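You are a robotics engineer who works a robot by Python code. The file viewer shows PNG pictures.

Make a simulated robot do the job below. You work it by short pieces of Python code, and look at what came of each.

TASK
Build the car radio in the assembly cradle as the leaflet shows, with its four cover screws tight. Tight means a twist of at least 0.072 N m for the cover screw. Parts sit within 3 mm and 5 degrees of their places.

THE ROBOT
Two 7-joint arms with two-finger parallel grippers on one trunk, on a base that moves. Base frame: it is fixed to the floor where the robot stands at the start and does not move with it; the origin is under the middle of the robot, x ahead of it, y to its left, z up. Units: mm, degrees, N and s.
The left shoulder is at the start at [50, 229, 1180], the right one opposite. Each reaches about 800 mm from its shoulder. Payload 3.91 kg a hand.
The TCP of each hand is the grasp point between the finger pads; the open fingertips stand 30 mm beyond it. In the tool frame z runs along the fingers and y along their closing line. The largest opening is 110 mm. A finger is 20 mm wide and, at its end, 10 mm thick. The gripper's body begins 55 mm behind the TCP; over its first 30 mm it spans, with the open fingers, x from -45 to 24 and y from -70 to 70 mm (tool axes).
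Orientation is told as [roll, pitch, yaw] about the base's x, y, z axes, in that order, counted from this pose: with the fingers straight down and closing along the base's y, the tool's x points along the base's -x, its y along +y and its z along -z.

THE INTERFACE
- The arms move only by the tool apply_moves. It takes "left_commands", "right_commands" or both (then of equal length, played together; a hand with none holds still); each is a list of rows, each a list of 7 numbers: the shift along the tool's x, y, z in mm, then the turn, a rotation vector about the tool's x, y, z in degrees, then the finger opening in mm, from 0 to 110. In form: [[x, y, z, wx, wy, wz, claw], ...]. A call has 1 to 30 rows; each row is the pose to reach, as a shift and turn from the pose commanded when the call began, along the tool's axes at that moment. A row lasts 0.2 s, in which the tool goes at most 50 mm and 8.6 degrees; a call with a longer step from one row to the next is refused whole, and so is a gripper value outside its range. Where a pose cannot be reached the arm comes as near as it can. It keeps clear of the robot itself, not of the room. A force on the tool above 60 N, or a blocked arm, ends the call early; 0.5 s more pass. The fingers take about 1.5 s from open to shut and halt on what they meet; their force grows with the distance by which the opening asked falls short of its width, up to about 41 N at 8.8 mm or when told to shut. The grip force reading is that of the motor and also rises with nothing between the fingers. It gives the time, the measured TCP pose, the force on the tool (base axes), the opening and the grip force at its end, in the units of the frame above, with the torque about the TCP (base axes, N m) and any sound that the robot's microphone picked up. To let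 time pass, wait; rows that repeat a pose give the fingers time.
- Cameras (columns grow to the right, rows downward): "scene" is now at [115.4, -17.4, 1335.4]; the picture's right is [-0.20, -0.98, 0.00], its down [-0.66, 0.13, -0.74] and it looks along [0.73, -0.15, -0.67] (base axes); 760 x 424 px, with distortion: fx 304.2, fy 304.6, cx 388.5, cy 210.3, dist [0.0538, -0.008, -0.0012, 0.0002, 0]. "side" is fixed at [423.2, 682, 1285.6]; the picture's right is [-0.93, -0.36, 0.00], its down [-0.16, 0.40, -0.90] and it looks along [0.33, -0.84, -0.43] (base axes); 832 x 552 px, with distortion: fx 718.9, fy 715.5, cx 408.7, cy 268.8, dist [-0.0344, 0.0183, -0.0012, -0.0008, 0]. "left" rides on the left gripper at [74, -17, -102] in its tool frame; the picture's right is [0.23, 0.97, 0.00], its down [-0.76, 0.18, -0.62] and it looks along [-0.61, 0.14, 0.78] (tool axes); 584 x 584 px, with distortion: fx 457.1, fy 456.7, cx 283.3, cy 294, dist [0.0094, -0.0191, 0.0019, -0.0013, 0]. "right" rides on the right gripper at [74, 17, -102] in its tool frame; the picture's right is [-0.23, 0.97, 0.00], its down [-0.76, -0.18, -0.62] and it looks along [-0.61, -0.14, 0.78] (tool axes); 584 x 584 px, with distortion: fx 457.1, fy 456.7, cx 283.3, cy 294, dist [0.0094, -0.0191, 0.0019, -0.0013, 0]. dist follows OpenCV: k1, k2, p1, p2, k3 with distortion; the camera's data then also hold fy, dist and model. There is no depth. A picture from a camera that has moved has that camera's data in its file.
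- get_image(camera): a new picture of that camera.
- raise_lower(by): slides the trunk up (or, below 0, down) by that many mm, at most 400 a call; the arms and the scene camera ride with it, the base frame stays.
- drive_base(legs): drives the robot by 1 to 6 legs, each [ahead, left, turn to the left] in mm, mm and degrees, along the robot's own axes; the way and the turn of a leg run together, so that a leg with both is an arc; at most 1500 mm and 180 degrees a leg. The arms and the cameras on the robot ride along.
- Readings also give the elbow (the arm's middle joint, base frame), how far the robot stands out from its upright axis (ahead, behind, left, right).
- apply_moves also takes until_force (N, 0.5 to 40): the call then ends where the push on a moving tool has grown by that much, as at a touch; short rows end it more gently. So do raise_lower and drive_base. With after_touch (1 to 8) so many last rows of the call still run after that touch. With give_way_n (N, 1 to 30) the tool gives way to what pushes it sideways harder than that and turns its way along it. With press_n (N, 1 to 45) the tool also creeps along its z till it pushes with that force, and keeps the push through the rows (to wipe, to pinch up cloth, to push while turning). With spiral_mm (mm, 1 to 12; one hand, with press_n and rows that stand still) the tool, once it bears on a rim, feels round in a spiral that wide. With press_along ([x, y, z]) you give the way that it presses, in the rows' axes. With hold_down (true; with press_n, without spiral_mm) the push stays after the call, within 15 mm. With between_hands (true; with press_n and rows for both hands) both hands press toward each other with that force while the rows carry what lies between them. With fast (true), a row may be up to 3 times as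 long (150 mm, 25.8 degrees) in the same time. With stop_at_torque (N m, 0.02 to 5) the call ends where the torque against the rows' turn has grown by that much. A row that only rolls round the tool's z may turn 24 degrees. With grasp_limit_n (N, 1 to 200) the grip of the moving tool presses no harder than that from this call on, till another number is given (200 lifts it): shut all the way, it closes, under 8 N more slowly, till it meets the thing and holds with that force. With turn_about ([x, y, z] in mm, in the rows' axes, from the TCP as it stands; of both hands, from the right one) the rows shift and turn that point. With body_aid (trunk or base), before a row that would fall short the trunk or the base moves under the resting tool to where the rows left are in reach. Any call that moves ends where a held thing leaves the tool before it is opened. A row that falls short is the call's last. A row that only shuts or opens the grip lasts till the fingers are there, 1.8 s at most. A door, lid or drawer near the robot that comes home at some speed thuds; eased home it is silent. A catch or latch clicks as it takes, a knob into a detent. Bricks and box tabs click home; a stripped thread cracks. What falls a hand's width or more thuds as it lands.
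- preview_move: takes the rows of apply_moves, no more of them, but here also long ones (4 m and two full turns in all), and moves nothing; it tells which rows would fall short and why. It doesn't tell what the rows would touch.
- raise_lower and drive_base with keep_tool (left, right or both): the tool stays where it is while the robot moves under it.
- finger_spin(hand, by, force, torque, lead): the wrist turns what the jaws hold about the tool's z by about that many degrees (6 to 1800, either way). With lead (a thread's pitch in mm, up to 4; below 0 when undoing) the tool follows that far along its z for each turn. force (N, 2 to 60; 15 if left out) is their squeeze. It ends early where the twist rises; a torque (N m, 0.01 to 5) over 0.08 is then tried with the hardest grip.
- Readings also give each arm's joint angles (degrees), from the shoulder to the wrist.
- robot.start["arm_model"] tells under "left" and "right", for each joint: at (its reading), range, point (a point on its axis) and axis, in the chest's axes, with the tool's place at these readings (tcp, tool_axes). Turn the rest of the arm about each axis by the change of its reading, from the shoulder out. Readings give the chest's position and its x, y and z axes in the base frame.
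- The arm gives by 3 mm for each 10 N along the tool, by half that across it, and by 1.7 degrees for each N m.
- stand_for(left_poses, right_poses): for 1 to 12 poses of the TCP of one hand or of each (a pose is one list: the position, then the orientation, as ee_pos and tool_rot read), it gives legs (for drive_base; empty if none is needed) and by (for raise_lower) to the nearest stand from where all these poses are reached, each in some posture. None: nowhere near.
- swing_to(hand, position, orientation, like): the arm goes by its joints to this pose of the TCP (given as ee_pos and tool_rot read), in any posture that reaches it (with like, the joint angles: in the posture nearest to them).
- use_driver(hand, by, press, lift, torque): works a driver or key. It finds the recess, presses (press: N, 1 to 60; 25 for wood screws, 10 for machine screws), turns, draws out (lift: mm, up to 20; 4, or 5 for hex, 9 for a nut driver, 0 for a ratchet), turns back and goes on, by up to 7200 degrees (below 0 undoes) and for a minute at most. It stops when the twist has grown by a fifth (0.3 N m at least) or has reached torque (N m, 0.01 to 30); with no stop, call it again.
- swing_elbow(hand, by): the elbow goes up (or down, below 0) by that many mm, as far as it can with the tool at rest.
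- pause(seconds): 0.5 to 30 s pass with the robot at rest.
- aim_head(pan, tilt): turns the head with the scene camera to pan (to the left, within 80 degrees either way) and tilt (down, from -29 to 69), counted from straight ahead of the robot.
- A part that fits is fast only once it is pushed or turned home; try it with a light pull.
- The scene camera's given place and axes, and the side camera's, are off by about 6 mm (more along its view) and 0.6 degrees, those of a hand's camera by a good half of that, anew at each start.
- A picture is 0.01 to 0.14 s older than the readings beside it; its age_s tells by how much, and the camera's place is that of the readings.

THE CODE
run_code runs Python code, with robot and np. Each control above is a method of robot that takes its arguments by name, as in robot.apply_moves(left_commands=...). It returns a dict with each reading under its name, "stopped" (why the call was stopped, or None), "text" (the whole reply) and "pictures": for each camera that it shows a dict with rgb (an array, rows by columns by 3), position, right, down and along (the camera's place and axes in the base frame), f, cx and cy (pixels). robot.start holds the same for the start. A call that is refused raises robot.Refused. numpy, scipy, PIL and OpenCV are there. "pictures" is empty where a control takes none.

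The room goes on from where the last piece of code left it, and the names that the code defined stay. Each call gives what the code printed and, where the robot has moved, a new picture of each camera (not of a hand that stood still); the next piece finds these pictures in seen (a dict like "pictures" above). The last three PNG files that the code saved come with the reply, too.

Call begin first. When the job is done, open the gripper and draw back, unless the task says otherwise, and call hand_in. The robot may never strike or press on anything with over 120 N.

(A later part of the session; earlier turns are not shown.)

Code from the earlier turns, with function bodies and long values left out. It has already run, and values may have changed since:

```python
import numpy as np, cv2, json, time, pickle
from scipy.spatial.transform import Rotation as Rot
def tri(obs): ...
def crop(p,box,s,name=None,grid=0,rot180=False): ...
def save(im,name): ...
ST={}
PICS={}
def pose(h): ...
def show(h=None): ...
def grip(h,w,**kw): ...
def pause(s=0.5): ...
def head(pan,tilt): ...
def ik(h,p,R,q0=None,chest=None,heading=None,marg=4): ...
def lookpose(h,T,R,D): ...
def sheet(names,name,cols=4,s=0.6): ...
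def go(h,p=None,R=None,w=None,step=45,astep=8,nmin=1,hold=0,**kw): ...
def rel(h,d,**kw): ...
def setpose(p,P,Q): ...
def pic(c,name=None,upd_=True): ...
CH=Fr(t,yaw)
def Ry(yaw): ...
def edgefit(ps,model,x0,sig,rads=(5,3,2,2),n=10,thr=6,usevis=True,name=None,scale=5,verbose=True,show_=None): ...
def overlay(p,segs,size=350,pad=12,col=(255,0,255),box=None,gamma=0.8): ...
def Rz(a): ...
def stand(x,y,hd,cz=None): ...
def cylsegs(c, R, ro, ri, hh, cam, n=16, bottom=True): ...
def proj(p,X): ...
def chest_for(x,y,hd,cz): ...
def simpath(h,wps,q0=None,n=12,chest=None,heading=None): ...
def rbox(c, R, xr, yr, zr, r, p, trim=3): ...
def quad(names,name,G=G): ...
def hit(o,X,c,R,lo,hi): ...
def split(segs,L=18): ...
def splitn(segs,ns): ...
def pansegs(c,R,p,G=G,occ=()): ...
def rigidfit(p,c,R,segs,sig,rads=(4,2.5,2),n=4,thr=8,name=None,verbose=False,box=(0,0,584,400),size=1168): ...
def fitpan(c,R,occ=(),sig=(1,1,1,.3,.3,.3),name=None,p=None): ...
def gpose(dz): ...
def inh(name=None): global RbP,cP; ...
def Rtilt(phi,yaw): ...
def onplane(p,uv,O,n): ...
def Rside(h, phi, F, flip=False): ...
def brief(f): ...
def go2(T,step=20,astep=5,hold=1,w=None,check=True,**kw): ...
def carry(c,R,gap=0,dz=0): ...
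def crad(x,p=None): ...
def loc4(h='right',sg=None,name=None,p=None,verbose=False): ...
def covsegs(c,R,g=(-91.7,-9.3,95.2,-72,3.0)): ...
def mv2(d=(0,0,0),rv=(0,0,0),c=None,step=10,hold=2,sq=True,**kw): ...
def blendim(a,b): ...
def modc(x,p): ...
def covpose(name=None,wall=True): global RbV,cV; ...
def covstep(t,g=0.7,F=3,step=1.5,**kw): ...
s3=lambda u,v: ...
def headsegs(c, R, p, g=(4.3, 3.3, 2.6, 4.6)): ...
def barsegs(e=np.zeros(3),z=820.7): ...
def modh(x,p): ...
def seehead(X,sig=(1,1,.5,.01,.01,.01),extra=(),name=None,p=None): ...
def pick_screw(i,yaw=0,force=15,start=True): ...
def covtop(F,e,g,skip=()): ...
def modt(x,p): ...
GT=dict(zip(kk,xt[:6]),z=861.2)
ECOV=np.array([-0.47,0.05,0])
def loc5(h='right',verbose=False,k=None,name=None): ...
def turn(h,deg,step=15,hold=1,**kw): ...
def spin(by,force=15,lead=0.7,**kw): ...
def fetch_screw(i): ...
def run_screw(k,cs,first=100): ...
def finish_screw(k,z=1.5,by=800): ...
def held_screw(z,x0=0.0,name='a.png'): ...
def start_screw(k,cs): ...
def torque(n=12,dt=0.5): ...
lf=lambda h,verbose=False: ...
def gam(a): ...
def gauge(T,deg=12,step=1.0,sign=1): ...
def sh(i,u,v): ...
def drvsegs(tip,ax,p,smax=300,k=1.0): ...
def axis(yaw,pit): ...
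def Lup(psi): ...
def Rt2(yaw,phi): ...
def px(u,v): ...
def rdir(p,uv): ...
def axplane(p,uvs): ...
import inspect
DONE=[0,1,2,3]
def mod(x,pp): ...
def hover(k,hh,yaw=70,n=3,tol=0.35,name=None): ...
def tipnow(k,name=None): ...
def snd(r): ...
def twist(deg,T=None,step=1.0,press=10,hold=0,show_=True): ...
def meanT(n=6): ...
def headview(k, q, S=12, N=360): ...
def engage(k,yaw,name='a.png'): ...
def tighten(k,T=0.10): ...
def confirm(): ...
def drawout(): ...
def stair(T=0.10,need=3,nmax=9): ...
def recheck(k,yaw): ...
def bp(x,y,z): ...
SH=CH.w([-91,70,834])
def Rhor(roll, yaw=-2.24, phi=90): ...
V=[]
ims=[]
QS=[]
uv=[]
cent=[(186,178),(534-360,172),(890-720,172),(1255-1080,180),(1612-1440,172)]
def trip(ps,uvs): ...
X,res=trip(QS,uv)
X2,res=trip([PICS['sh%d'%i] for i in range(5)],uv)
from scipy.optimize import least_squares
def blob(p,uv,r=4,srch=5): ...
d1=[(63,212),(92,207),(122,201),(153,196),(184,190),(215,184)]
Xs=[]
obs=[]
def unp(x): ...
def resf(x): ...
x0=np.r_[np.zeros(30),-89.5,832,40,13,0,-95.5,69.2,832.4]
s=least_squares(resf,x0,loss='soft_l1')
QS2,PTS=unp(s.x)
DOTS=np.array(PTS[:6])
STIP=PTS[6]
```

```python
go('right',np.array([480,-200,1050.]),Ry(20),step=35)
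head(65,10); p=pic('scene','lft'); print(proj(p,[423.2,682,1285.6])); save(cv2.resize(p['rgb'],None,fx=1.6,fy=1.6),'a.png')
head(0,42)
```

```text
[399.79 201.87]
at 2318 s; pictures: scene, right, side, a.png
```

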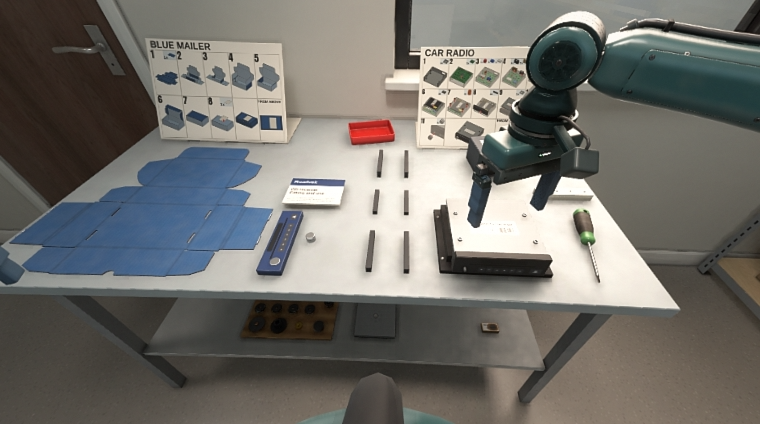

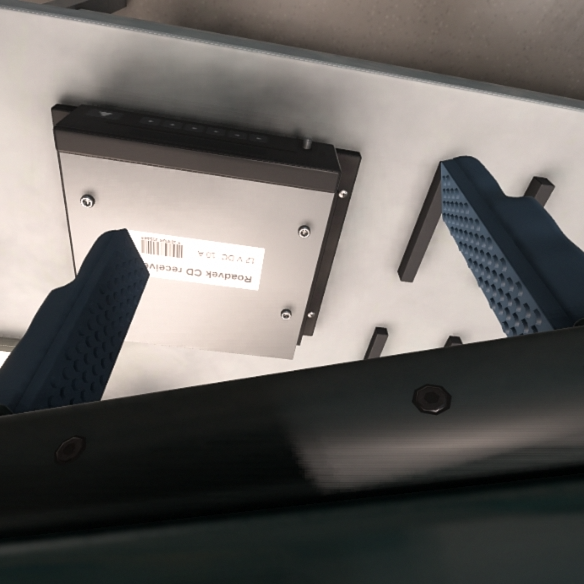

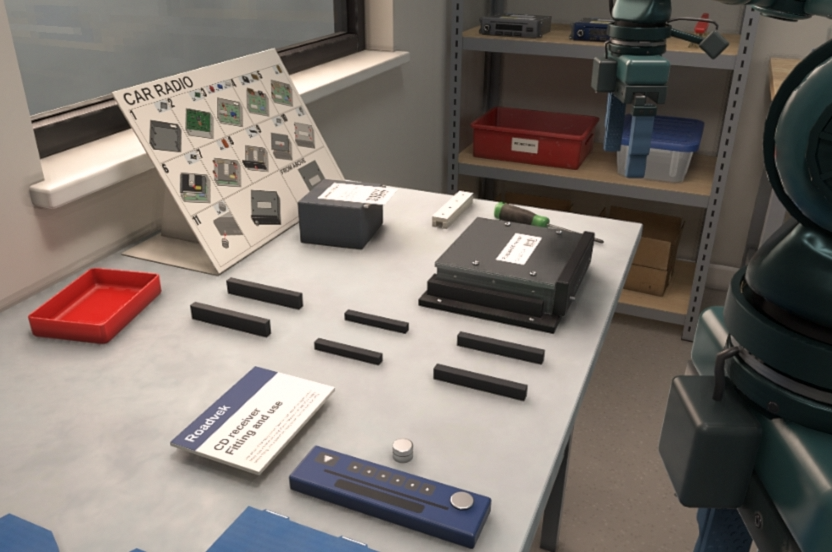

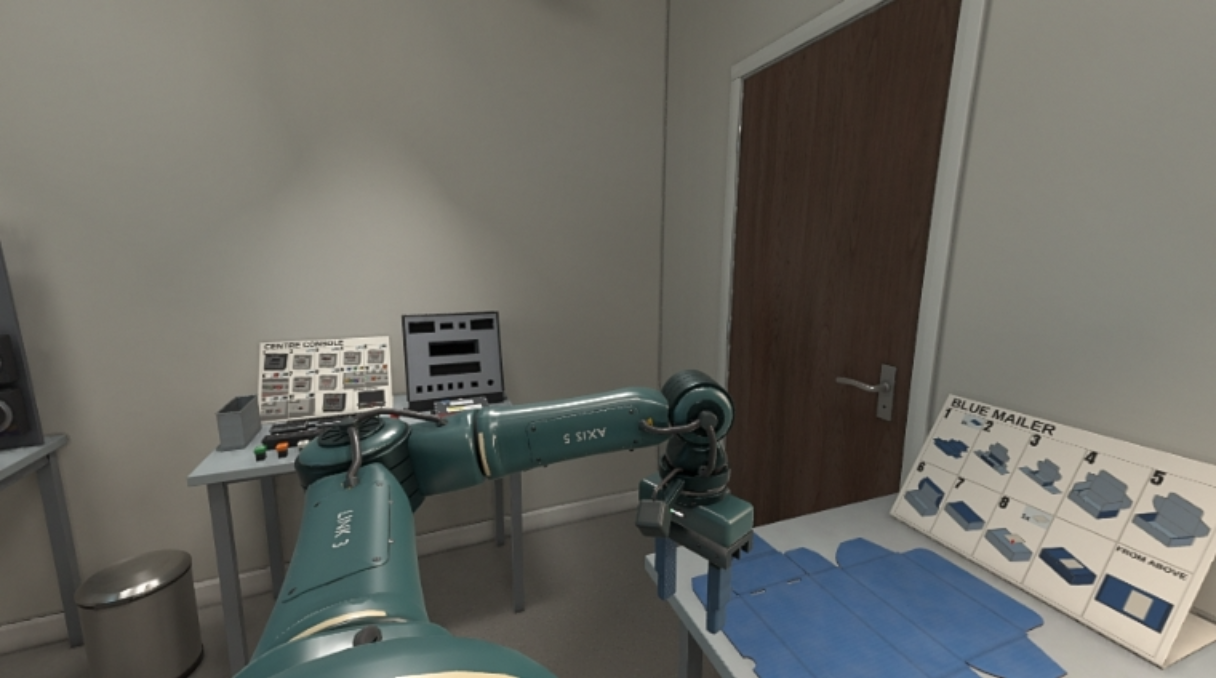

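```python
AX=CH.R[:,0]
KT=STIP+AX*(6.5-3-30)   # TCP when the knob is home (fingertips 3 mm off the face)
print(KT)
qs=np.array([88,37,-85,95,88,-92,-110.])
for st in ((0,-20,0),(-40,-20,0),(-40,-120,0),(-60,80,0),(-80,-50,0)):
  for cz in (1180,1080,1000):
    ch=chest_for(*st,cz)
    P0=np.array([st[0]+460,-200,cz-200.])
    q0,e=ik('right',P0,Ry(178),q0=qs,chest=ch,heading=st[2])
    r=simpath('right',[(P0,Ry(178)),(KT+[-50,0,90],Rhor(180,phi=50)),(KT+[-50,0,15],Rhor(180)),(KT,Rhor(180))],q0=q0,chest=ch,heading=st[2])
    print(st,cz,q0.round(),round(e,1),r)
```

```text
[ 489.55 -177.73  832.25]
(0, -20, 0) 1180 [  86.   43.  -87.  103.   87.  -91. -118.] 0.0 (array([  54.,   34., -115.,   97.,  -45.,  -87.,  -55.]), np.float64(0.0), 13, array([ 263., -407., 1014.]))
(0, -20, 0) 1080 [  86.   43.  -87.  103.   87.  -91. -118.] 0.0 (array([  66.,   40., -115.,  115.,  -37.,  -91.,  -65.]), np.float64(0.0), 5, array([ 277., -436.,  972.]))
(0, -20, 0) 1000 [  86.   43.  -87.  103.   87.  -91. -118.] 0.0 (array([  -5.,   -1.,  -17.,  127.,  -33.,  -36., -154.]), np.float64(15.0), 4, array([  45., -243.,  690.]))
(-40, -20, 0) 1180 [  86.   43.  -87.  103.   87.  -91. -118.] 0.0 (array([  54.,   32., -111.,   90.,  -44.,  -81.,  -55.]), np.float64(0.0), 20, array([ 229., -399., 1014.]))
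(-40, -20, 0) 1080 [  86.   43.  -87.  103.   87.  -91. -118.] 0.0 (array([  66.,   39., -110.,  109.,  -35.,  -84.,  -65.]), np.float64(0.0), 12, array([ 240., -431.,  969.]))
(-40, -20, 0) 1000 [  86.   43.  -87.  103.   87.  -91. -118.] 0.0 (array([  75.,   43., -108.,  119.,  -26.,  -85.,  -72.]), np.float64(0.0), 8, array([ 243., -448.,  933.]))
(-40, -120, 0) 1180 [  86.   27.  -87.   97.   87.  -92. -108.] 0.0 (array([  63.,   11., -125.,   82.,  -26.,  -92.,  -50.]), np.float64(0.0), 14, array([ 281., -395., 1031.]))
(-40, -120, 0) 1080 [  86.   27.  -87.   97.   87.  -92. -108.] 0.0 (array([  77.,   16., -124.,  101.,  -18.,  -97.,  -57.]), np.float64(0.0), 9, array([ 305., -418., 1003.]))
(-40, -120, 0) 1000 [  86.   27.  -87.   97.   87.  -92. -108.] 0.0 (array([  88.,   18., -121.,  111.,  -10.,  -98.,  -61.]), np.float64(0.0), 7, array([ 311., -432.,  980.]))
(-60, 80, 0) 1180 [  86.   57.  -86.  103.   88.  -91. -132.] 0.0 (array([ 45.,  46., -95.,  89., -56., -65., -50.]), np.float64(0.0), 22, array([ 153., -359., 1015.]))
(-60, 80, 0) 1080 [  86.   57.  -86.  103.   88.  -91. -132.] 0.0 (array([ 55.,  55., -94., 107., -44., -65., -63.]), np.float64(0.0), 14, array([ 149., -394.,  966.]))
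(-60, 80, 0) 1000 [  86.   57.  -86.  103.   88.  -91. -132.] 0.0 (array([ 63.,  60., -92., 117., -32., -64., -72.]), np.float64(0.0), 10, array([ 144., -411.,  923.]))
(-80, -50, 0) 1180 [  86.   38.  -87.  102.   87.  -91. -115.] 0.0 (array([  57.,   24., -111.,   81.,  -39.,  -78.,  -53.]), np.float64(0.0), 26, array([ 212., -391., 1016.]))
(-80, -50, 0) 1080 [  86.   38.  -87.  102.   87.  -91. -115.] 0.0 (array([  69.,   31., -110.,   99.,  -30.,  -81.,  -63.]), np.float64(0.0), 22, array([ 226., -425.,  974.]))
(-80, -50, 0) 1000 [  86.   38.  -87.  102.   87.  -91. -115.] 0.0 (array([  78.,   35., -108.,  110.,  -21.,  -82.,  -70.]), np.float64(0.0), 18, array([ 230., -443.,  939.]))
at 2318 s; pictures: none, as the robot has not moved
```

```python
stand(130,230,0,1150)
KN=np.array([629.3,156.6,808])
for i,(R,D) in enumerate(((Ry(0),200),(Rz(80)@Rtilt(12,0),190),(Ry(170),190))):
    P,Q=lookpose('right',KN,R,D); print(P.round(),simpath('right',[pose('right'),(P,Q)]))
    go('right',P,Q,step=35); pause(0.5); pic('right','kn%d'%i)
sheet(['kn%d'%i for i in range(3)],'a.png',cols=3,s=1.0)
ims=[]
for i in range(3):
    p=PICS['kn%d'%i]; u,v=np.round(proj(p,KN)).astype(int)
    ims.append(cv2.resize(p['rgb'][v-50:v+50,u-50:u+50],None,fx=6,fy=6,interpolation=cv2.INTER_CUBIC))
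save(np.hstack(ims),'b.png'); show('right')
```

```text
base [128.6, 233.4, -0.8] chest [131.0, 231.9, 1153.0]
[618. 159. 906.] (array([ 87.,  22., -96.,  87.,  88., -83.,  64.]), np.float64(0.0), 22, array([ 470., -100., 1135.]))
[624. 132. 893.] (array([ 84.,  33., -94.,  92.,  89., -72., -22.]), np.float64(0.0), 33, array([ 447., -152., 1118.]))
[636. 154. 896.] (array([  87.,   21.,  -97.,   82.,   88.,  -82., -109.]), np.float64(0.0), 33, array([ 474.,  -95., 1131.]))
right pos [634.3, 155.2, 896.8] rot [0.1, 0.2, 169.6] F [0.1, 0.1, -0.3] T [-0.02, 0.03, -0.01] w 99.8 gf 0.0 q [87.2, 21.0, -97.2, 82.6, 88.2, -81.6, -108.5]
at 2330 s; pictures: scene, right, left, side, a.png, b.png
```

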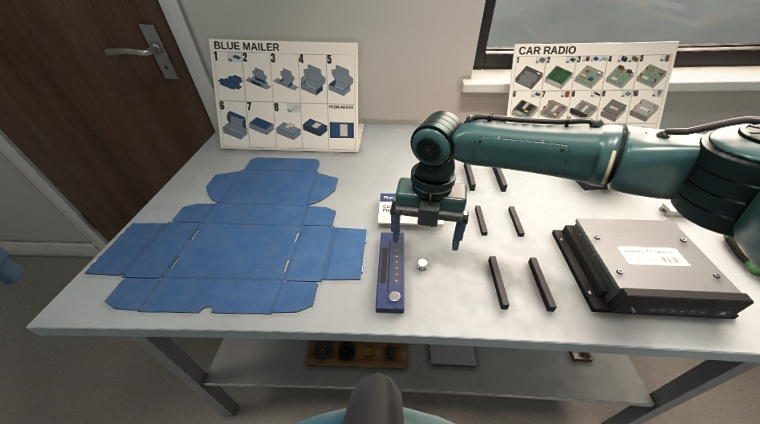

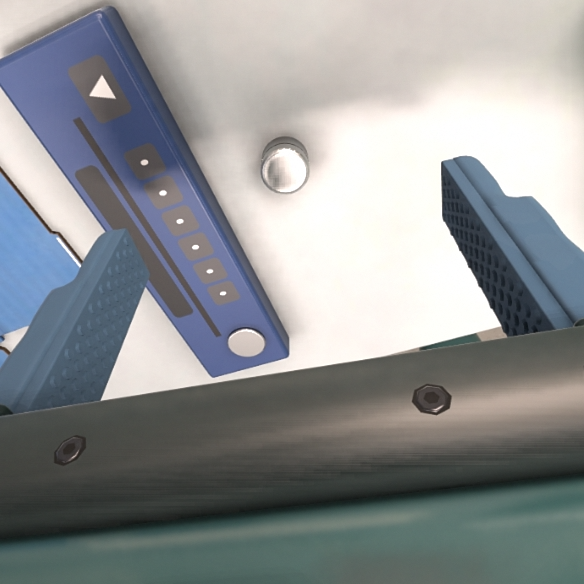

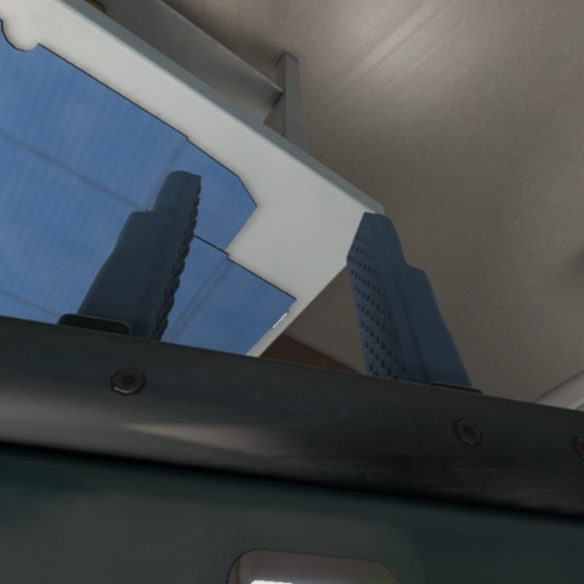

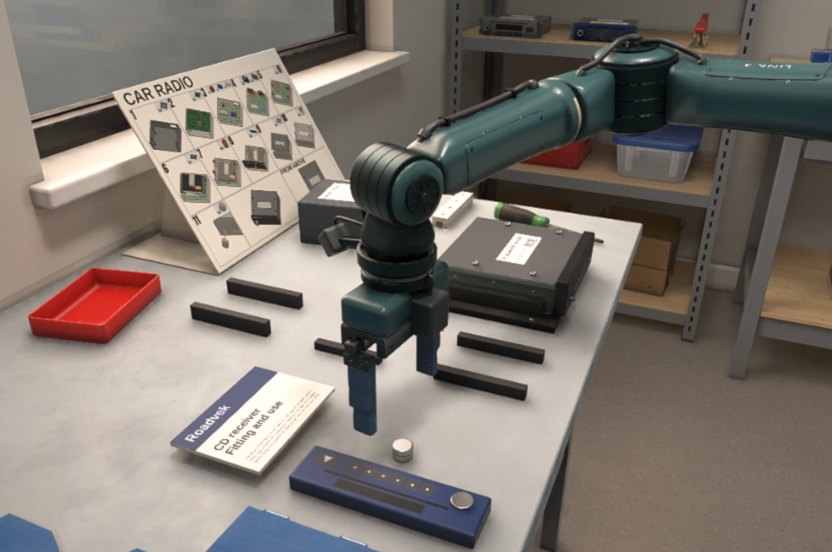

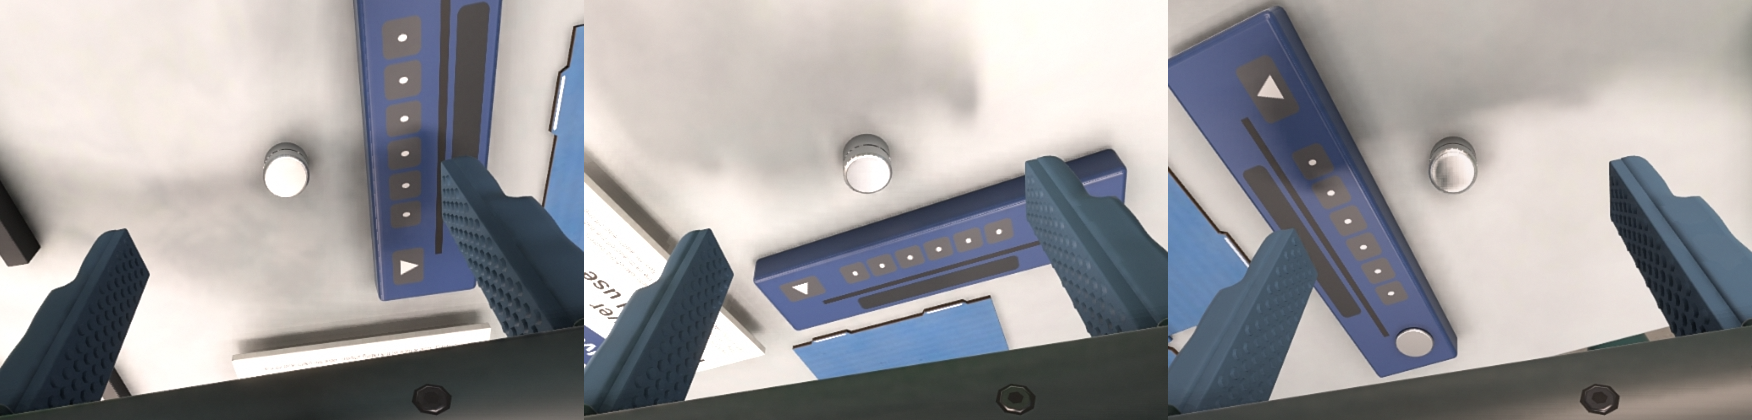

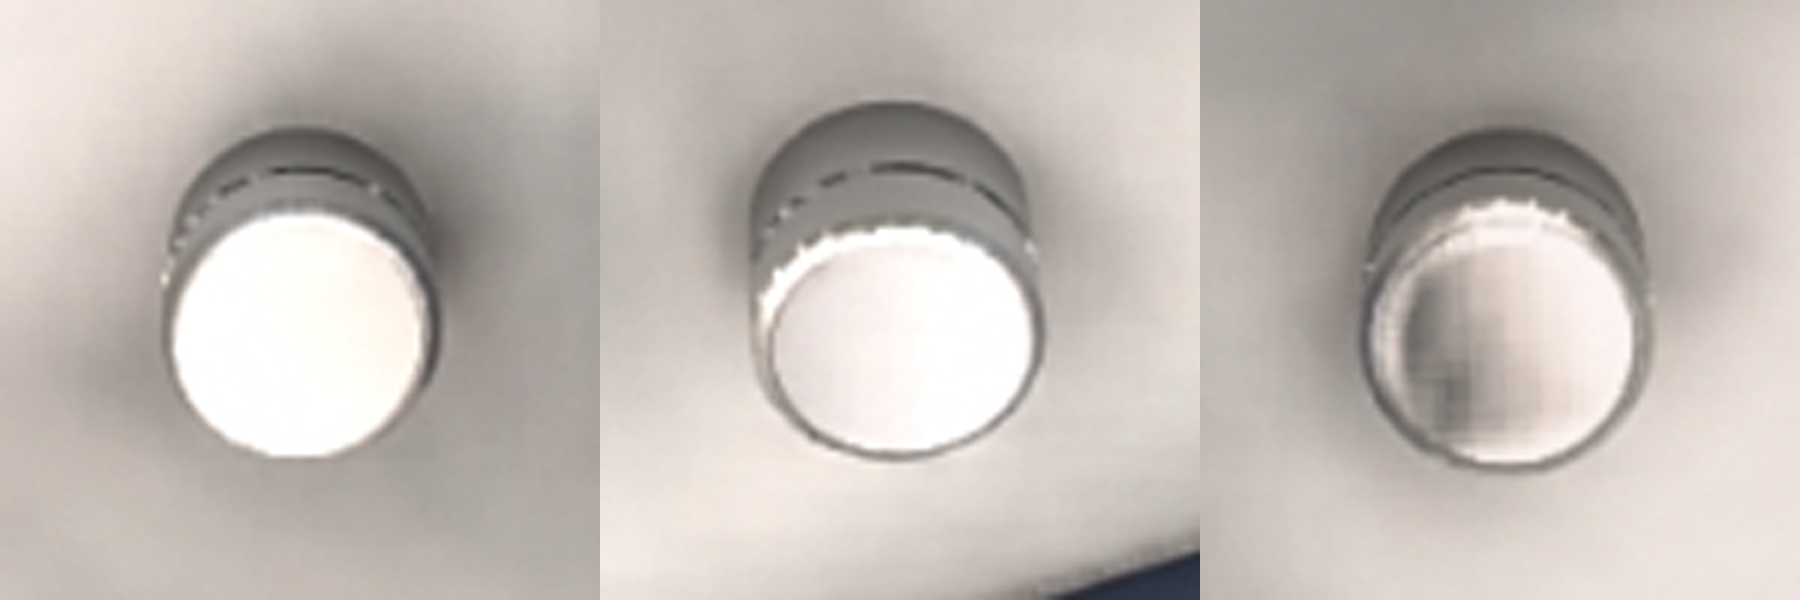

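```python
def knobsegs(c,a,p,r=10,h=14,ch=1.0,n=10):
    # c: centre of the bore end, a: axis toward the face
    o=np.array(p['position']); a=a/np.linalg.norm(a); v=o-c; hv=v@a; v=v-a*hv; L=np.linalg.norm(v); u=v/L; w=np.cross(a,u); out=[]
    t0=np.arccos(r/L)
    ring=lambda s,rr,t: c+a*s+rr*(u*np.cos(t)+w*np.sin(t))
    near=np.linspace(-t0*0.9,t0*0.9,n+1); far=np.linspace(t0*1.1,2*np.pi-t0*1.1,n+1)
    k=1/np.cos((near[1]-near[0])/2)**0.67
    out+=[(ring(0,r*k,x),ring(0,r*k,y),True) for x,y in zip(near[:-1],near[1:])]
    out+=[(ring(h-ch,r*k,x),ring(h-ch,r*k,y),True) for x,y in zip(far[:-1],far[1:])]
    out+=[(ring(0.5,r,sg*t0),ring(h-ch,r,sg*t0),True) for sg in(-1,1)]
    return out
Z=np.array([0,0,1.])
for i in range(3):
    p=PICS['kn%d'%i]
    mod=lambda x,pp: knobsegs(np.array([x[0],x[1],800]),Z,pp,r=x[2],h=x[3])
    x=edgefit([p],mod,np.array([629.3,156.6,10,14]),(3,3,1,2),rads=(6,4,2),n=3,thr=6,verbose=True)
    u,v=np.round(proj(p,KN)).astype(int); ims[i]=overlay(p,mod(x,p),size=600,box=(u-50,v-50,u+50,v+50))
save(np.hstack(ims),'a.png')
```

```text
fit [628.18 156.46   9.61  17.64] n 66 med px 0.34
fit [629.31 155.23  10.22  14.31] n 65 med px 0.24
fit [629.46 156.23   9.82  15.05] n 64 med px 0.35
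at 2330 s; pictures: a.png
```

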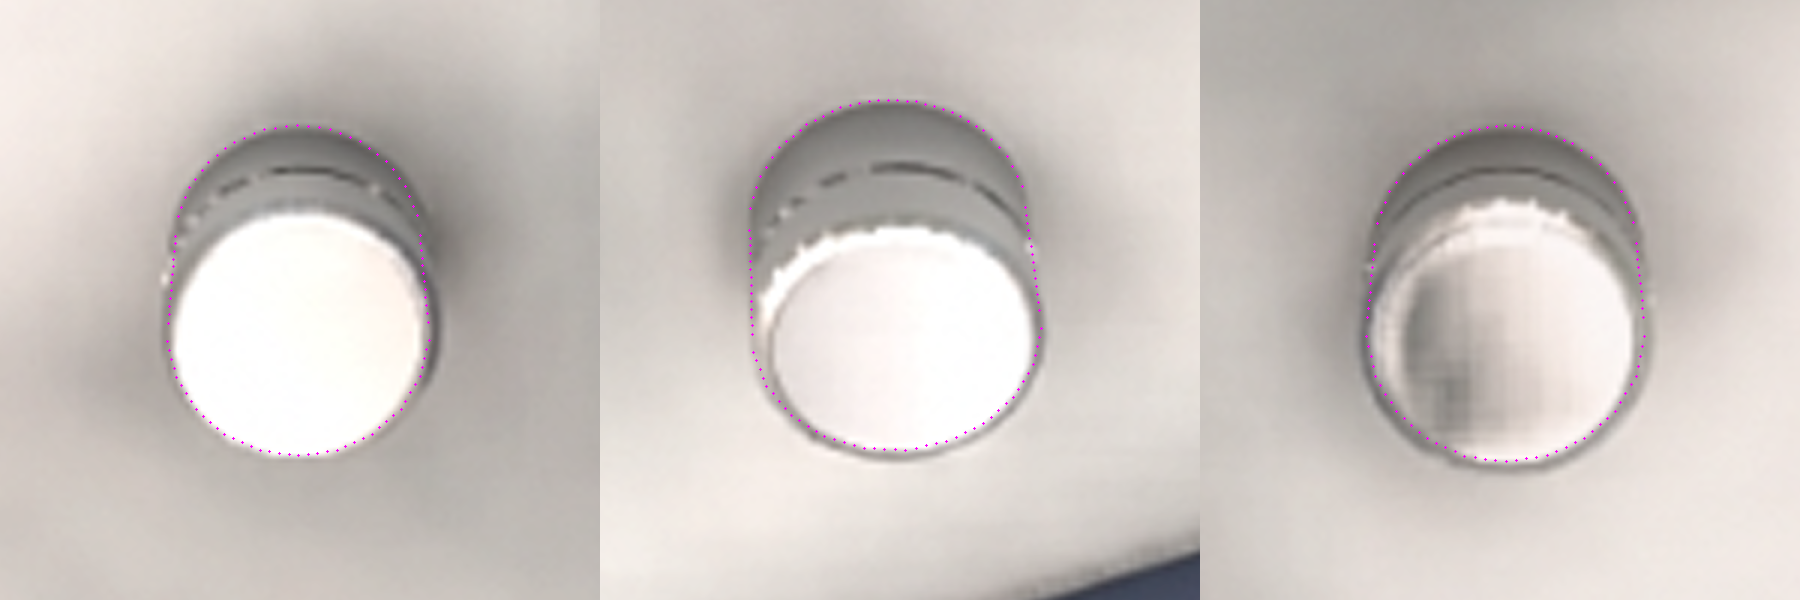

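```python
KN=np.array([629.2,156.0,800.])
go('right',KN+[0,0,75],Ry(92),w=36,step=20); pause(0.8)
go('right',KN+[0,0,50],Ry(92),step=10); pause(0.5)
def seeknob(name=None):
    p=pic('right','knv'); mod=lambda x,pp: knobsegs(np.array([x[0],x[1],800]),Z,pp,r=10.3,h=x[2])
    x=edgefit([p],mod,np.array([*KN[:2],15.5]),(3,3,0.5),rads=(7,4,2),n=3,thr=6,verbose=True)
    c=np.array([x[0],x[1],800]); print('in tool',p['R'].T@(c-p['tcp']))
    u,v=np.round(proj(p,c+[0,0,8])).astype(int)
    if name: save(overlay(p,mod(x,p),size=900,box=(u-90,v-90,u+90,v+90)),name)
    return c-p['tcp']
d=seeknob('a.png')
```

```text
fit [629.38 156.1   14.26] n 64 med px 0.35
in tool [-0.77 -0.32 49.76]
at 2335 s; pictures: scene, right, side, a.png
```

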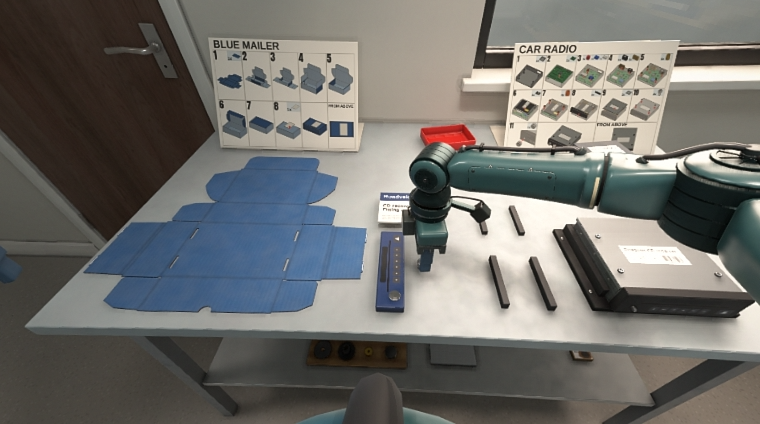

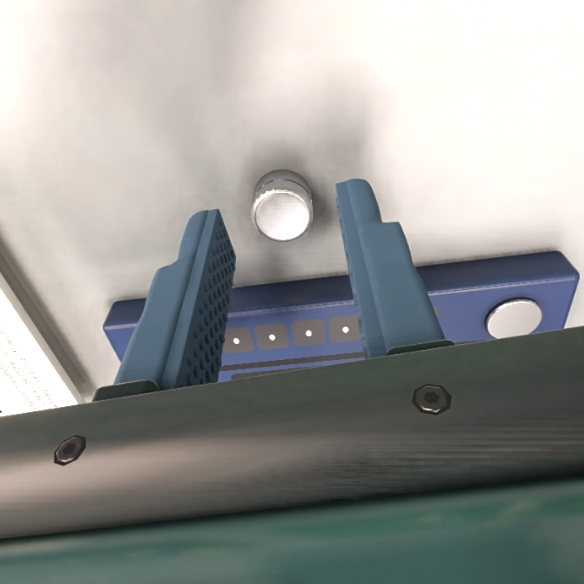

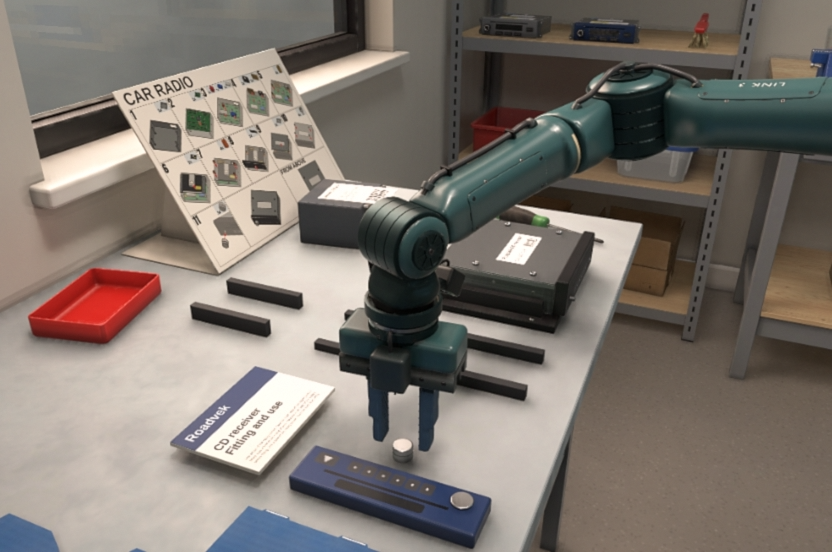

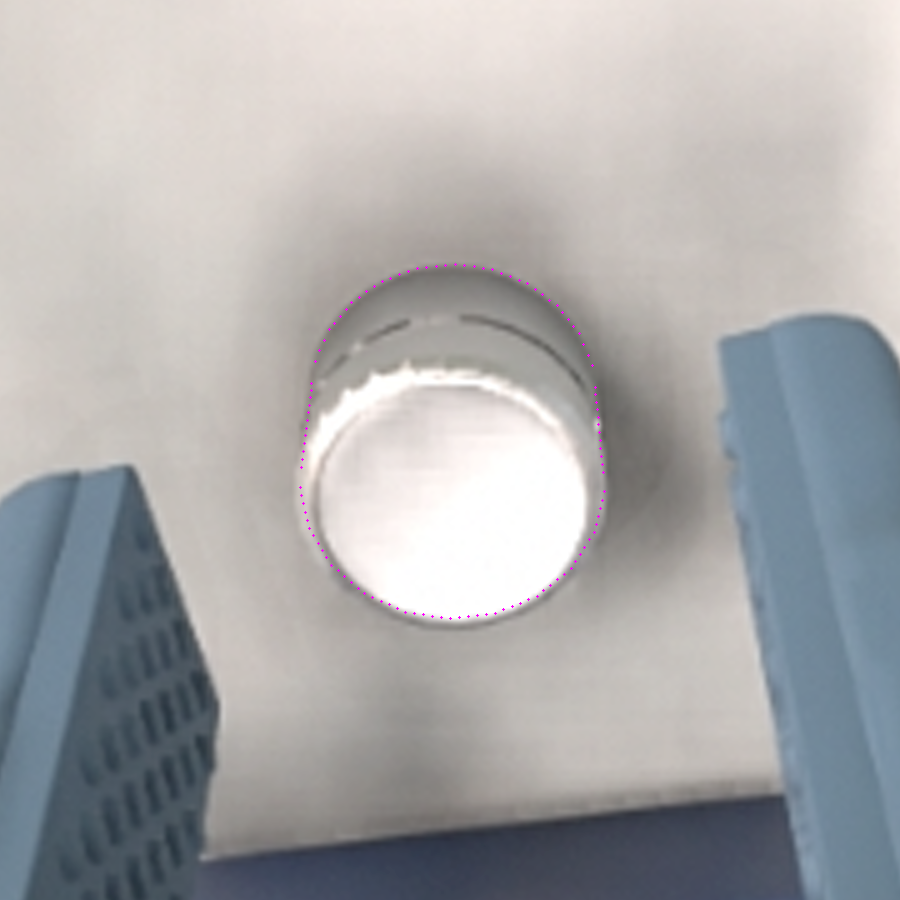

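```python
rel('right',np.array([d[0],d[1],-11.]),step=4)
r=rel('right',np.array([0,0,-5.3]),step=1.5,until_force=4); pause(0.5); show('right')
d=seeknob()
zs=[pose('right')[0][2]]
grip('right',26); grip('right',0,grasp_limit_n=32); pause(0.6); show('right'); zs.append(pose('right')[0][2])
p=pic('right','kng'); zs.append(p['tcp'][2]); print(zs)
crop(p,(190,130,380,320),5,name='a.png')
```

```text
right pos [629.4, 156.3, 835.1] rot [0.0, 0.0, 92.4] F [0.0, 0.0, 0.2] T [0.0, -0.03, 0.02] w 35.9 gf 0.0 q [81.3, 19.7, -99.8, 80.2, 83.8, -76.1, -31.2]
fit [629.14 155.61  14.39] n 61 med px 0.32
in tool [ 0.32  0.51 33.88]
right pos [629.4, 156.4, 835.2] rot [0.0, 0.0, 92.4] F [0.3, -1.3, 0.0] T [-0.01, 0.0, 0.02] w 19.6 gf 29.5 q [81.3, 19.7, -99.8, 80.3, 83.8, -76.2, -31.2]
[np.float64(835.1), np.float64(835.2), np.float64(833.8776765178108)]
at 2340 s; pictures: scene, right, side, a.png
```

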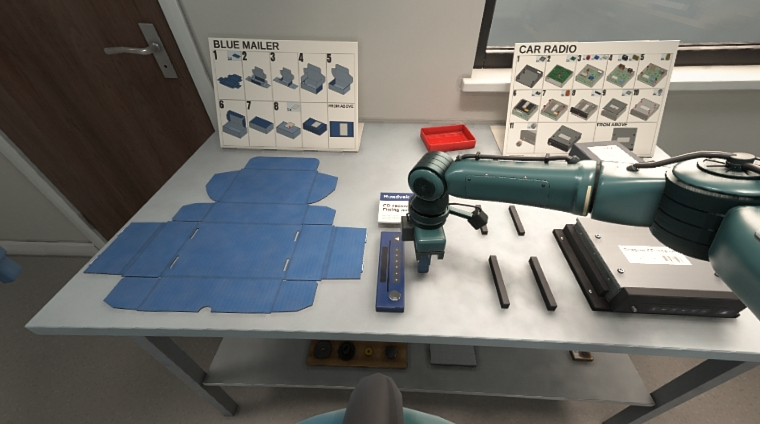

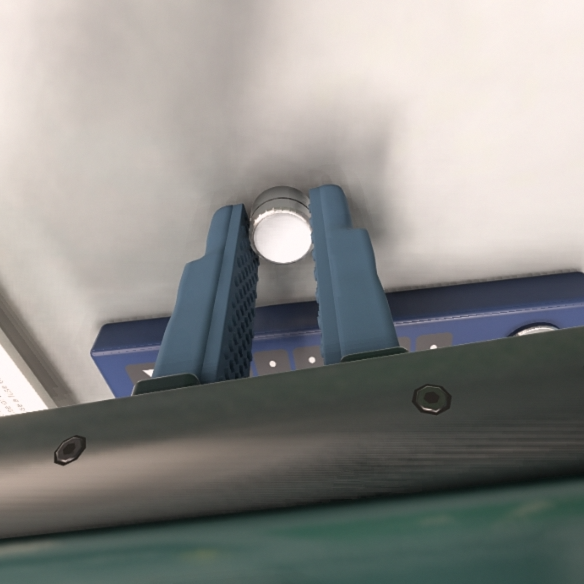

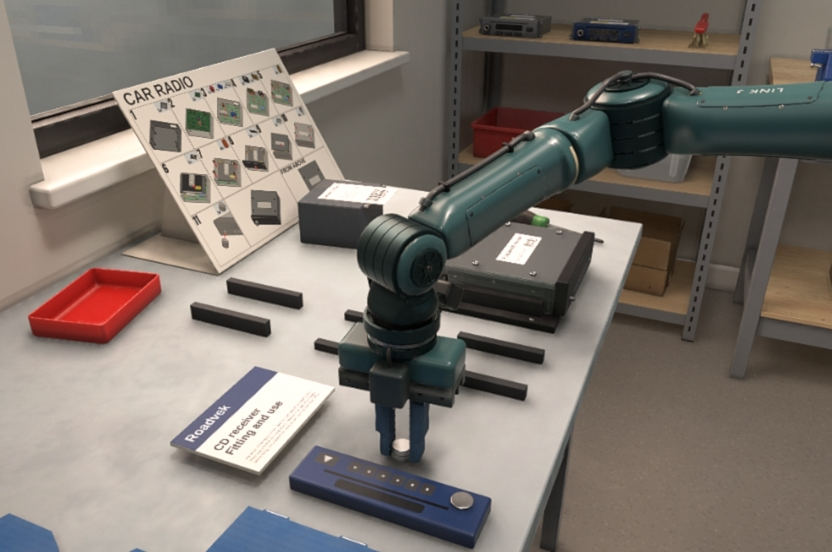

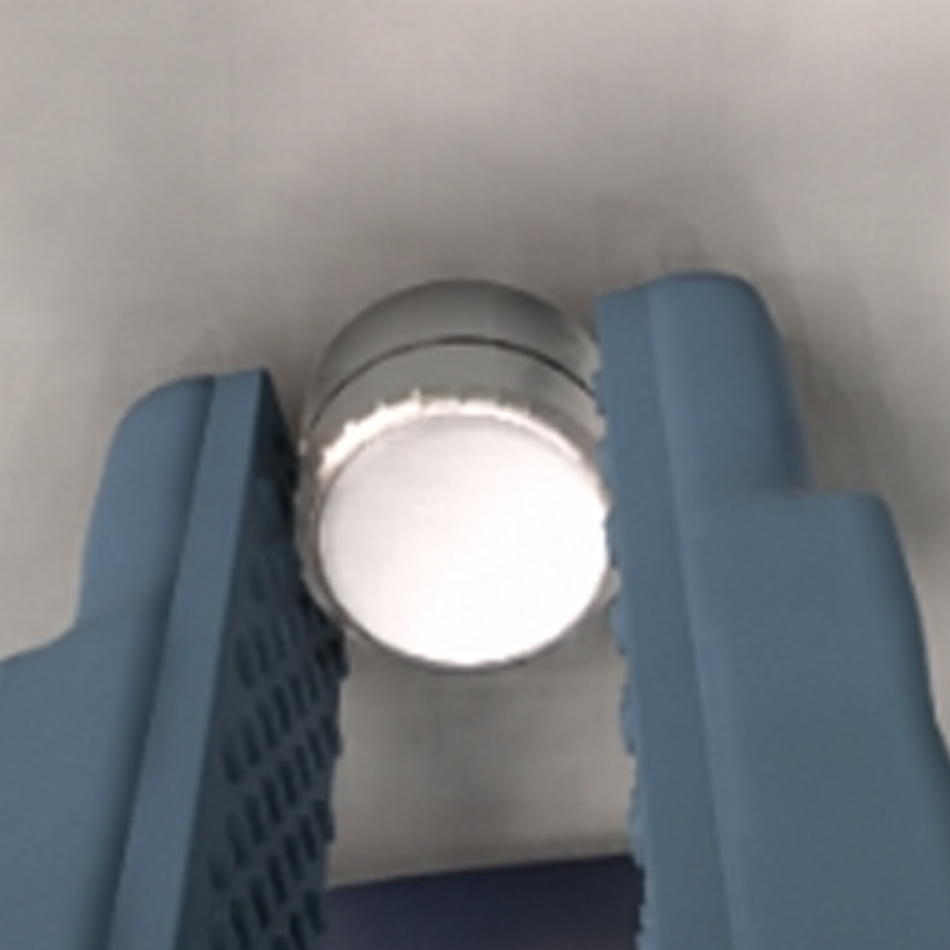

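```python
rel('right',np.array([0,0,25.]),step=6); pause(0.5)
def knobinhand(name=None,zb=34.3):
    p=pic('right','kih'); P,Q=p['tcp'],p['R']
    def mod(x,pp):
        sg=knobsegs(P+Q@np.array([x[0],x[1],zb]),-Q[:,2],pp,r=10.3,h=x[2],n=12)
        return sg[2:10]+sg[14:22]
    x=edgefit([p],mod,np.array([0.3,0,14.4]),(2,1,0.5),rads=(5,3,2),n=3,thr=6,verbose=True)
    if name: save(overlay(p,mod(x,p),size=900,box=(220,160,345,285)),name)
    return np.array([x[0],x[1],zb])
KC=knobinhand('a.png')
go('right',np.array([590,30,980.]),Ry(178),step=30); show('right')
stand(-60,0,0,1180); show('right')
```

```text
fit [ 0.15 -0.07 14.66] n 40 med px 0.15
right pos [589.2, 29.7, 981.2] rot [-0.2, 0.1, 177.8] F [0.4, 0.1, -0.1] T [0.01, -0.02, -0.02] w 19.6 gf 29.5 q [96.2, 45.5, -93.9, 102.6, 94.4, -89.5, -121.6]
base [-61.1, -4.2, -1.1] chest [-59.2, -1.1, 1182.0]
right pos [398.5, -203.6, 1013.2] rot [0.1, 0.1, 177.4] F [-0.6, -0.3, -0.2] T [-0.03, -0.03, 0.01] w 19.6 gf 29.5 q [95.9, 45.4, -93.9, 102.6, 94.1, -89.3, -121.4]
at 2348 s; pictures: scene, right, left, side, a.png
```

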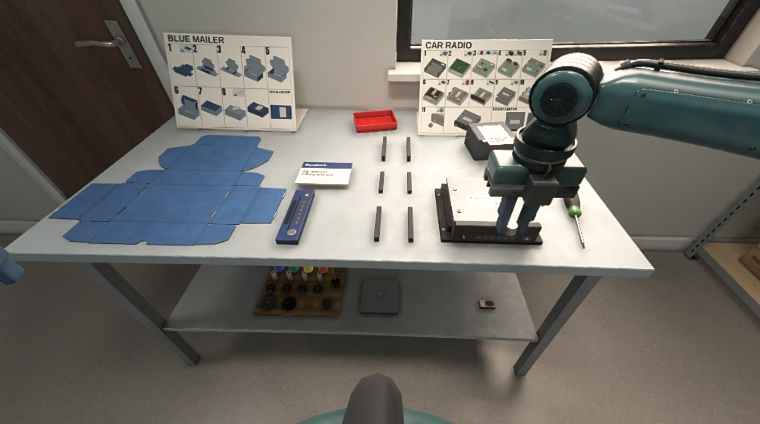

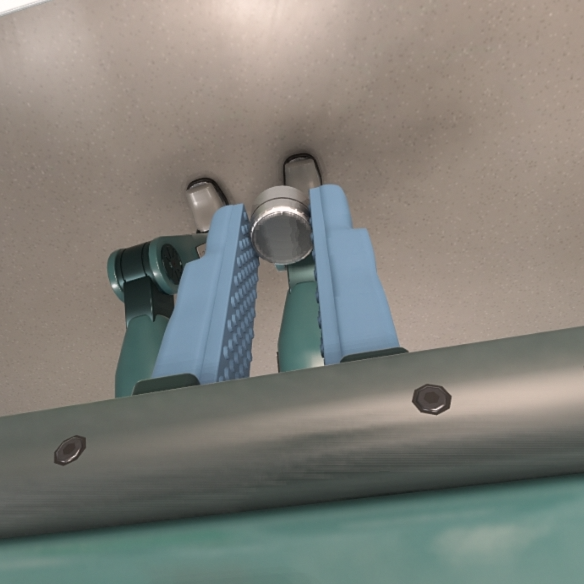

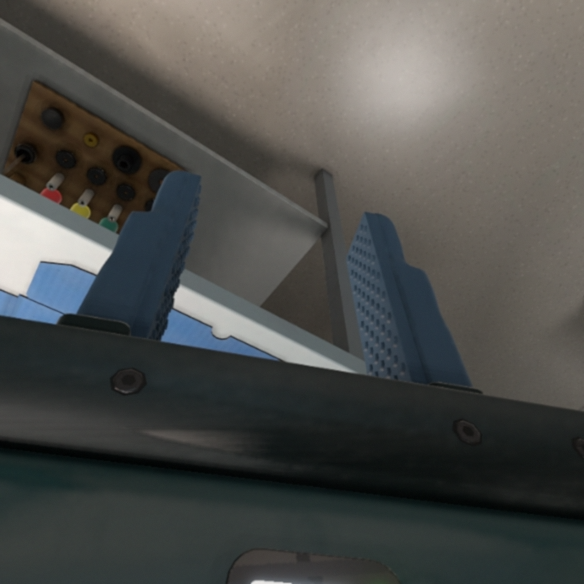

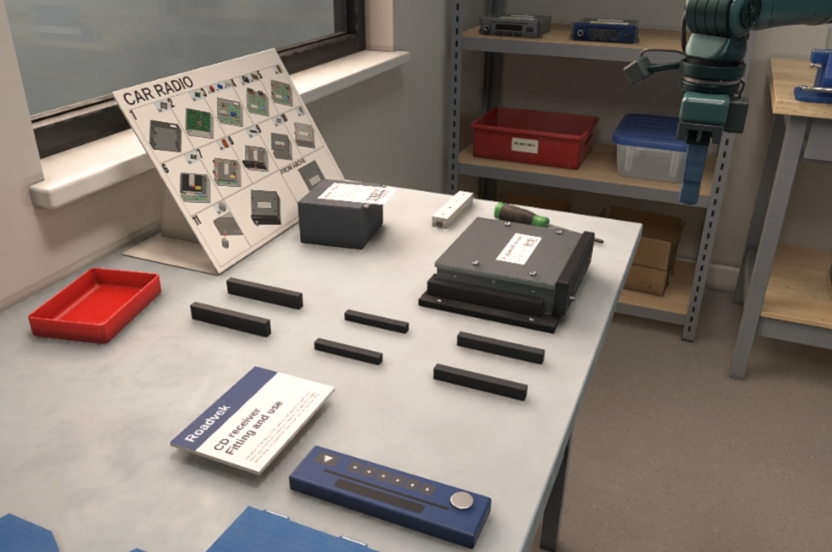

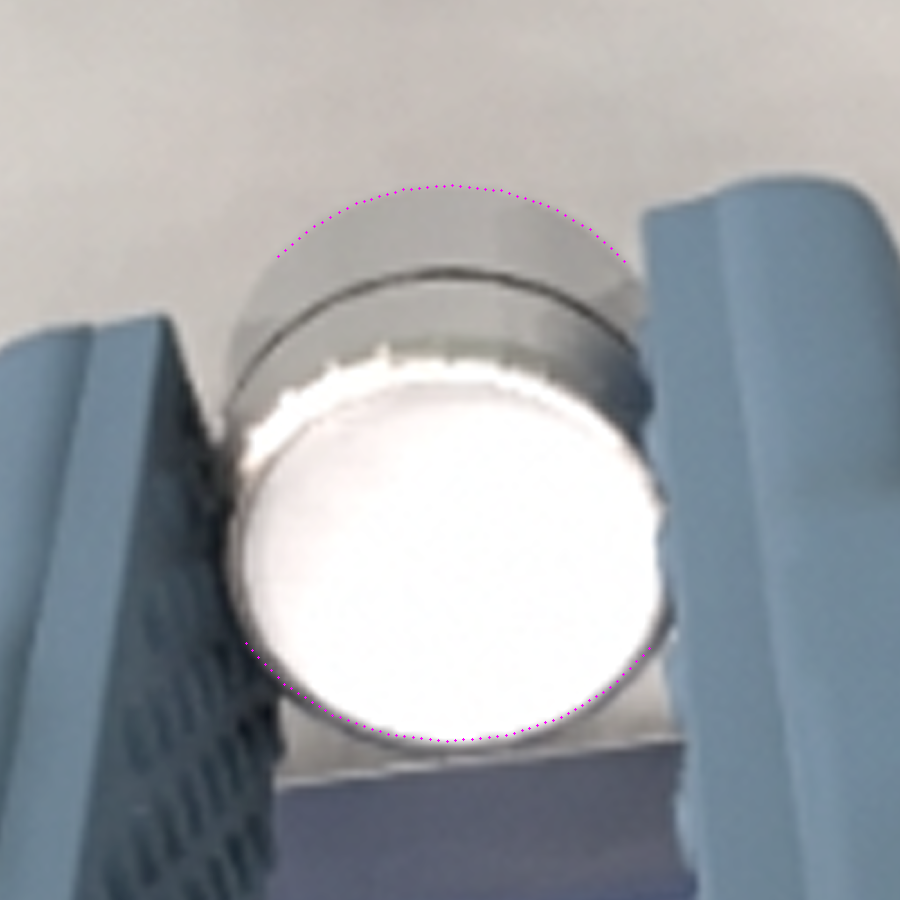

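```python
QK=Rhor(180); print(QK, AX)
def tcpfor(gap,dy=0,dz=0): return STIP-AX*gap+CH.R[:,1]*dy+np.array([0,0,dz])-QK@KC
W1=(tcpfor(50,dz=110),Rhor(180,phi=50)); W2=(tcpfor(45,dz=30),QK)
print(simpath('right',[pose('right'),W1,W2,(tcpfor(-7),QK)]))
go('right',*W1,step=25,astep=6); show('right')
go('right',*W2,step=25,astep=6); pause(0.5); show('right')
```

```text
[[ 0.   -0.04  1.  ]
 [ 0.   -1.   -0.04]
 [ 1.    0.   -0.  ]] [ 1.   -0.04 -0.  ]
(array([  58.,   31., -114.,   86.,  -42.,  -78.,  -50.]), np.float64(0.0), 21, array([ 212., -380., 1029.]))
right pos [430.6, -176.9, 941.9] rot [-0.4, 49.9, 177.6] F [-0.4, -0.4, -0.6] T [-0.01, 0.01, 0.0] w 19.6 gf 29.1 q [81.0, 47.2, -104.3, 122.8, 21.3, -73.1, -85.5]
right pos [436.1, -176.0, 860.9] rot [64.1, 89.8, -118.0] F [-0.1, 0.6, -0.6] T [0.0, -0.02, -0.02] w 19.6 gf 29.4 q [58.8, 36.6, -116.2, 101.2, -43.0, -85.8, -56.0]
at 2353 s; pictures: scene, right, side
```

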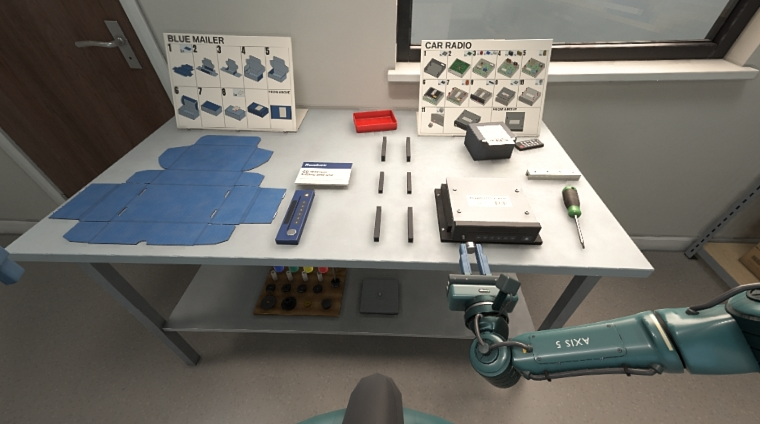

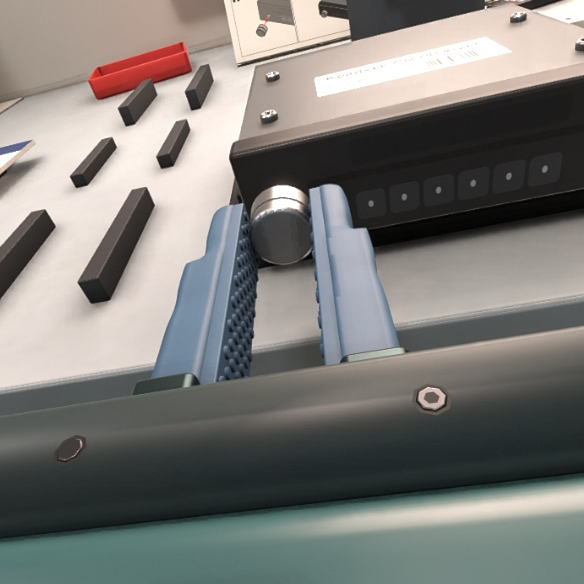

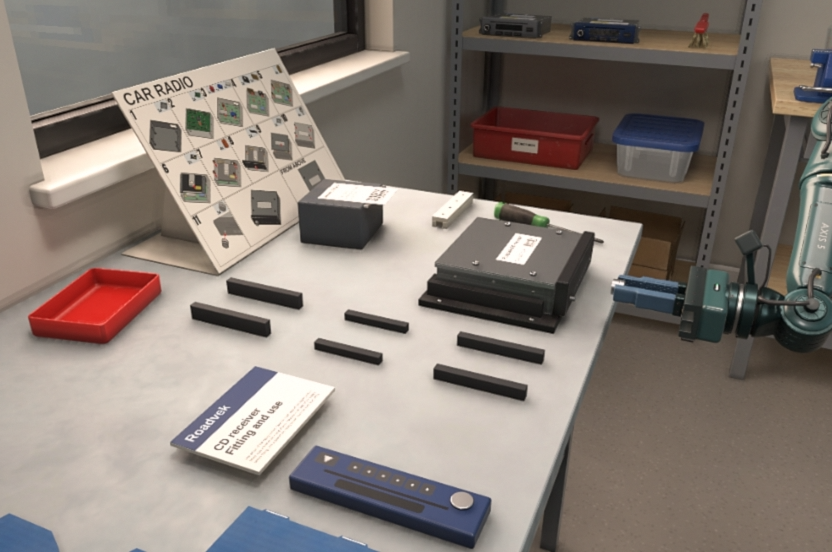

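```python
def lockey(name=None,box=(200,100,400,300)):
    p=pic('right','lk'); ob=[]
    for Xj in DOTS:
        w0=proj(p,Xj); w=blob(p,w0,r=4,srch=6)
        if w is not None and np.linalg.norm(w-w0)<7: ob.append((Xj,w))
    def mk(x): return setpose(p,p['tcp']+x[:3],Rot.from_rotvec(x[3:],degrees=True).as_matrix()@p['R'])
    def rf(x):
        q=mk(x); return np.r_[np.concatenate([(np.array(proj(q,X))-w)/0.2 for X,w in ob]),x/np.array([1,1,1,.1,.1,.1])]
    s=least_squares(rf,np.zeros(6),loss='soft_l1'); q=mk(s.x)
    c=q['tcp']+q['R']@KC; e=CH.R.T@(c-STIP); a=CH.R.T@q['R'][:,2]
    print('  n',len(ob),'corr',s.x.round(2),'res',round(np.abs(s.fun[:2*len(ob)]).mean()*0.2,2),'| knob end - shaft tip',e.round(2),'axis deg',np.degrees(a[1:]).round(2),'F',ST['right_ft_force'])
    if name:
        t=np.linspace(0,2*np.pi,11); ring=[STIP+2.8*(CH.R[:,1]*np.cos(v)+Z*np.sin(v)) for v in t]
        sg=[(a,b,True) for a,b in zip(ring[:-1],ring[1:])]+knobsegs(c,-q['R'][:,2],q,r=10.3,h=14.7)
        save(overlay(q,sg,size=1000,box=box),name)
    PICS['lk']=q
    return e
go('right',tcpfor(40),QK,step=8); go('right',tcpfor(22),QK,step=6); pause(0.5)
e=lockey('a.png'); show('right')
```

```text
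n 5 corr [-0.28  0.72  0.76 -0.02 -0.01  0.01] res 0.09 | knob end - shaft tip [-21.97   1.22   0.48] axis deg [-0.04 -0.06] F [-0.2, 0.1, 0.3]
right pos [460.9, -176.7, 832.0] rot [81.8, 89.9, -100.5] F [-0.2, 0.1, 0.3] T [0.02, 0.0, 0.01] w 19.6 gf 29.2 q [56.5, 32.8, -115.1, 91.4, -43.5, -81.9, -52.0]
at 2355 s; pictures: scene, right, side, a.png
```

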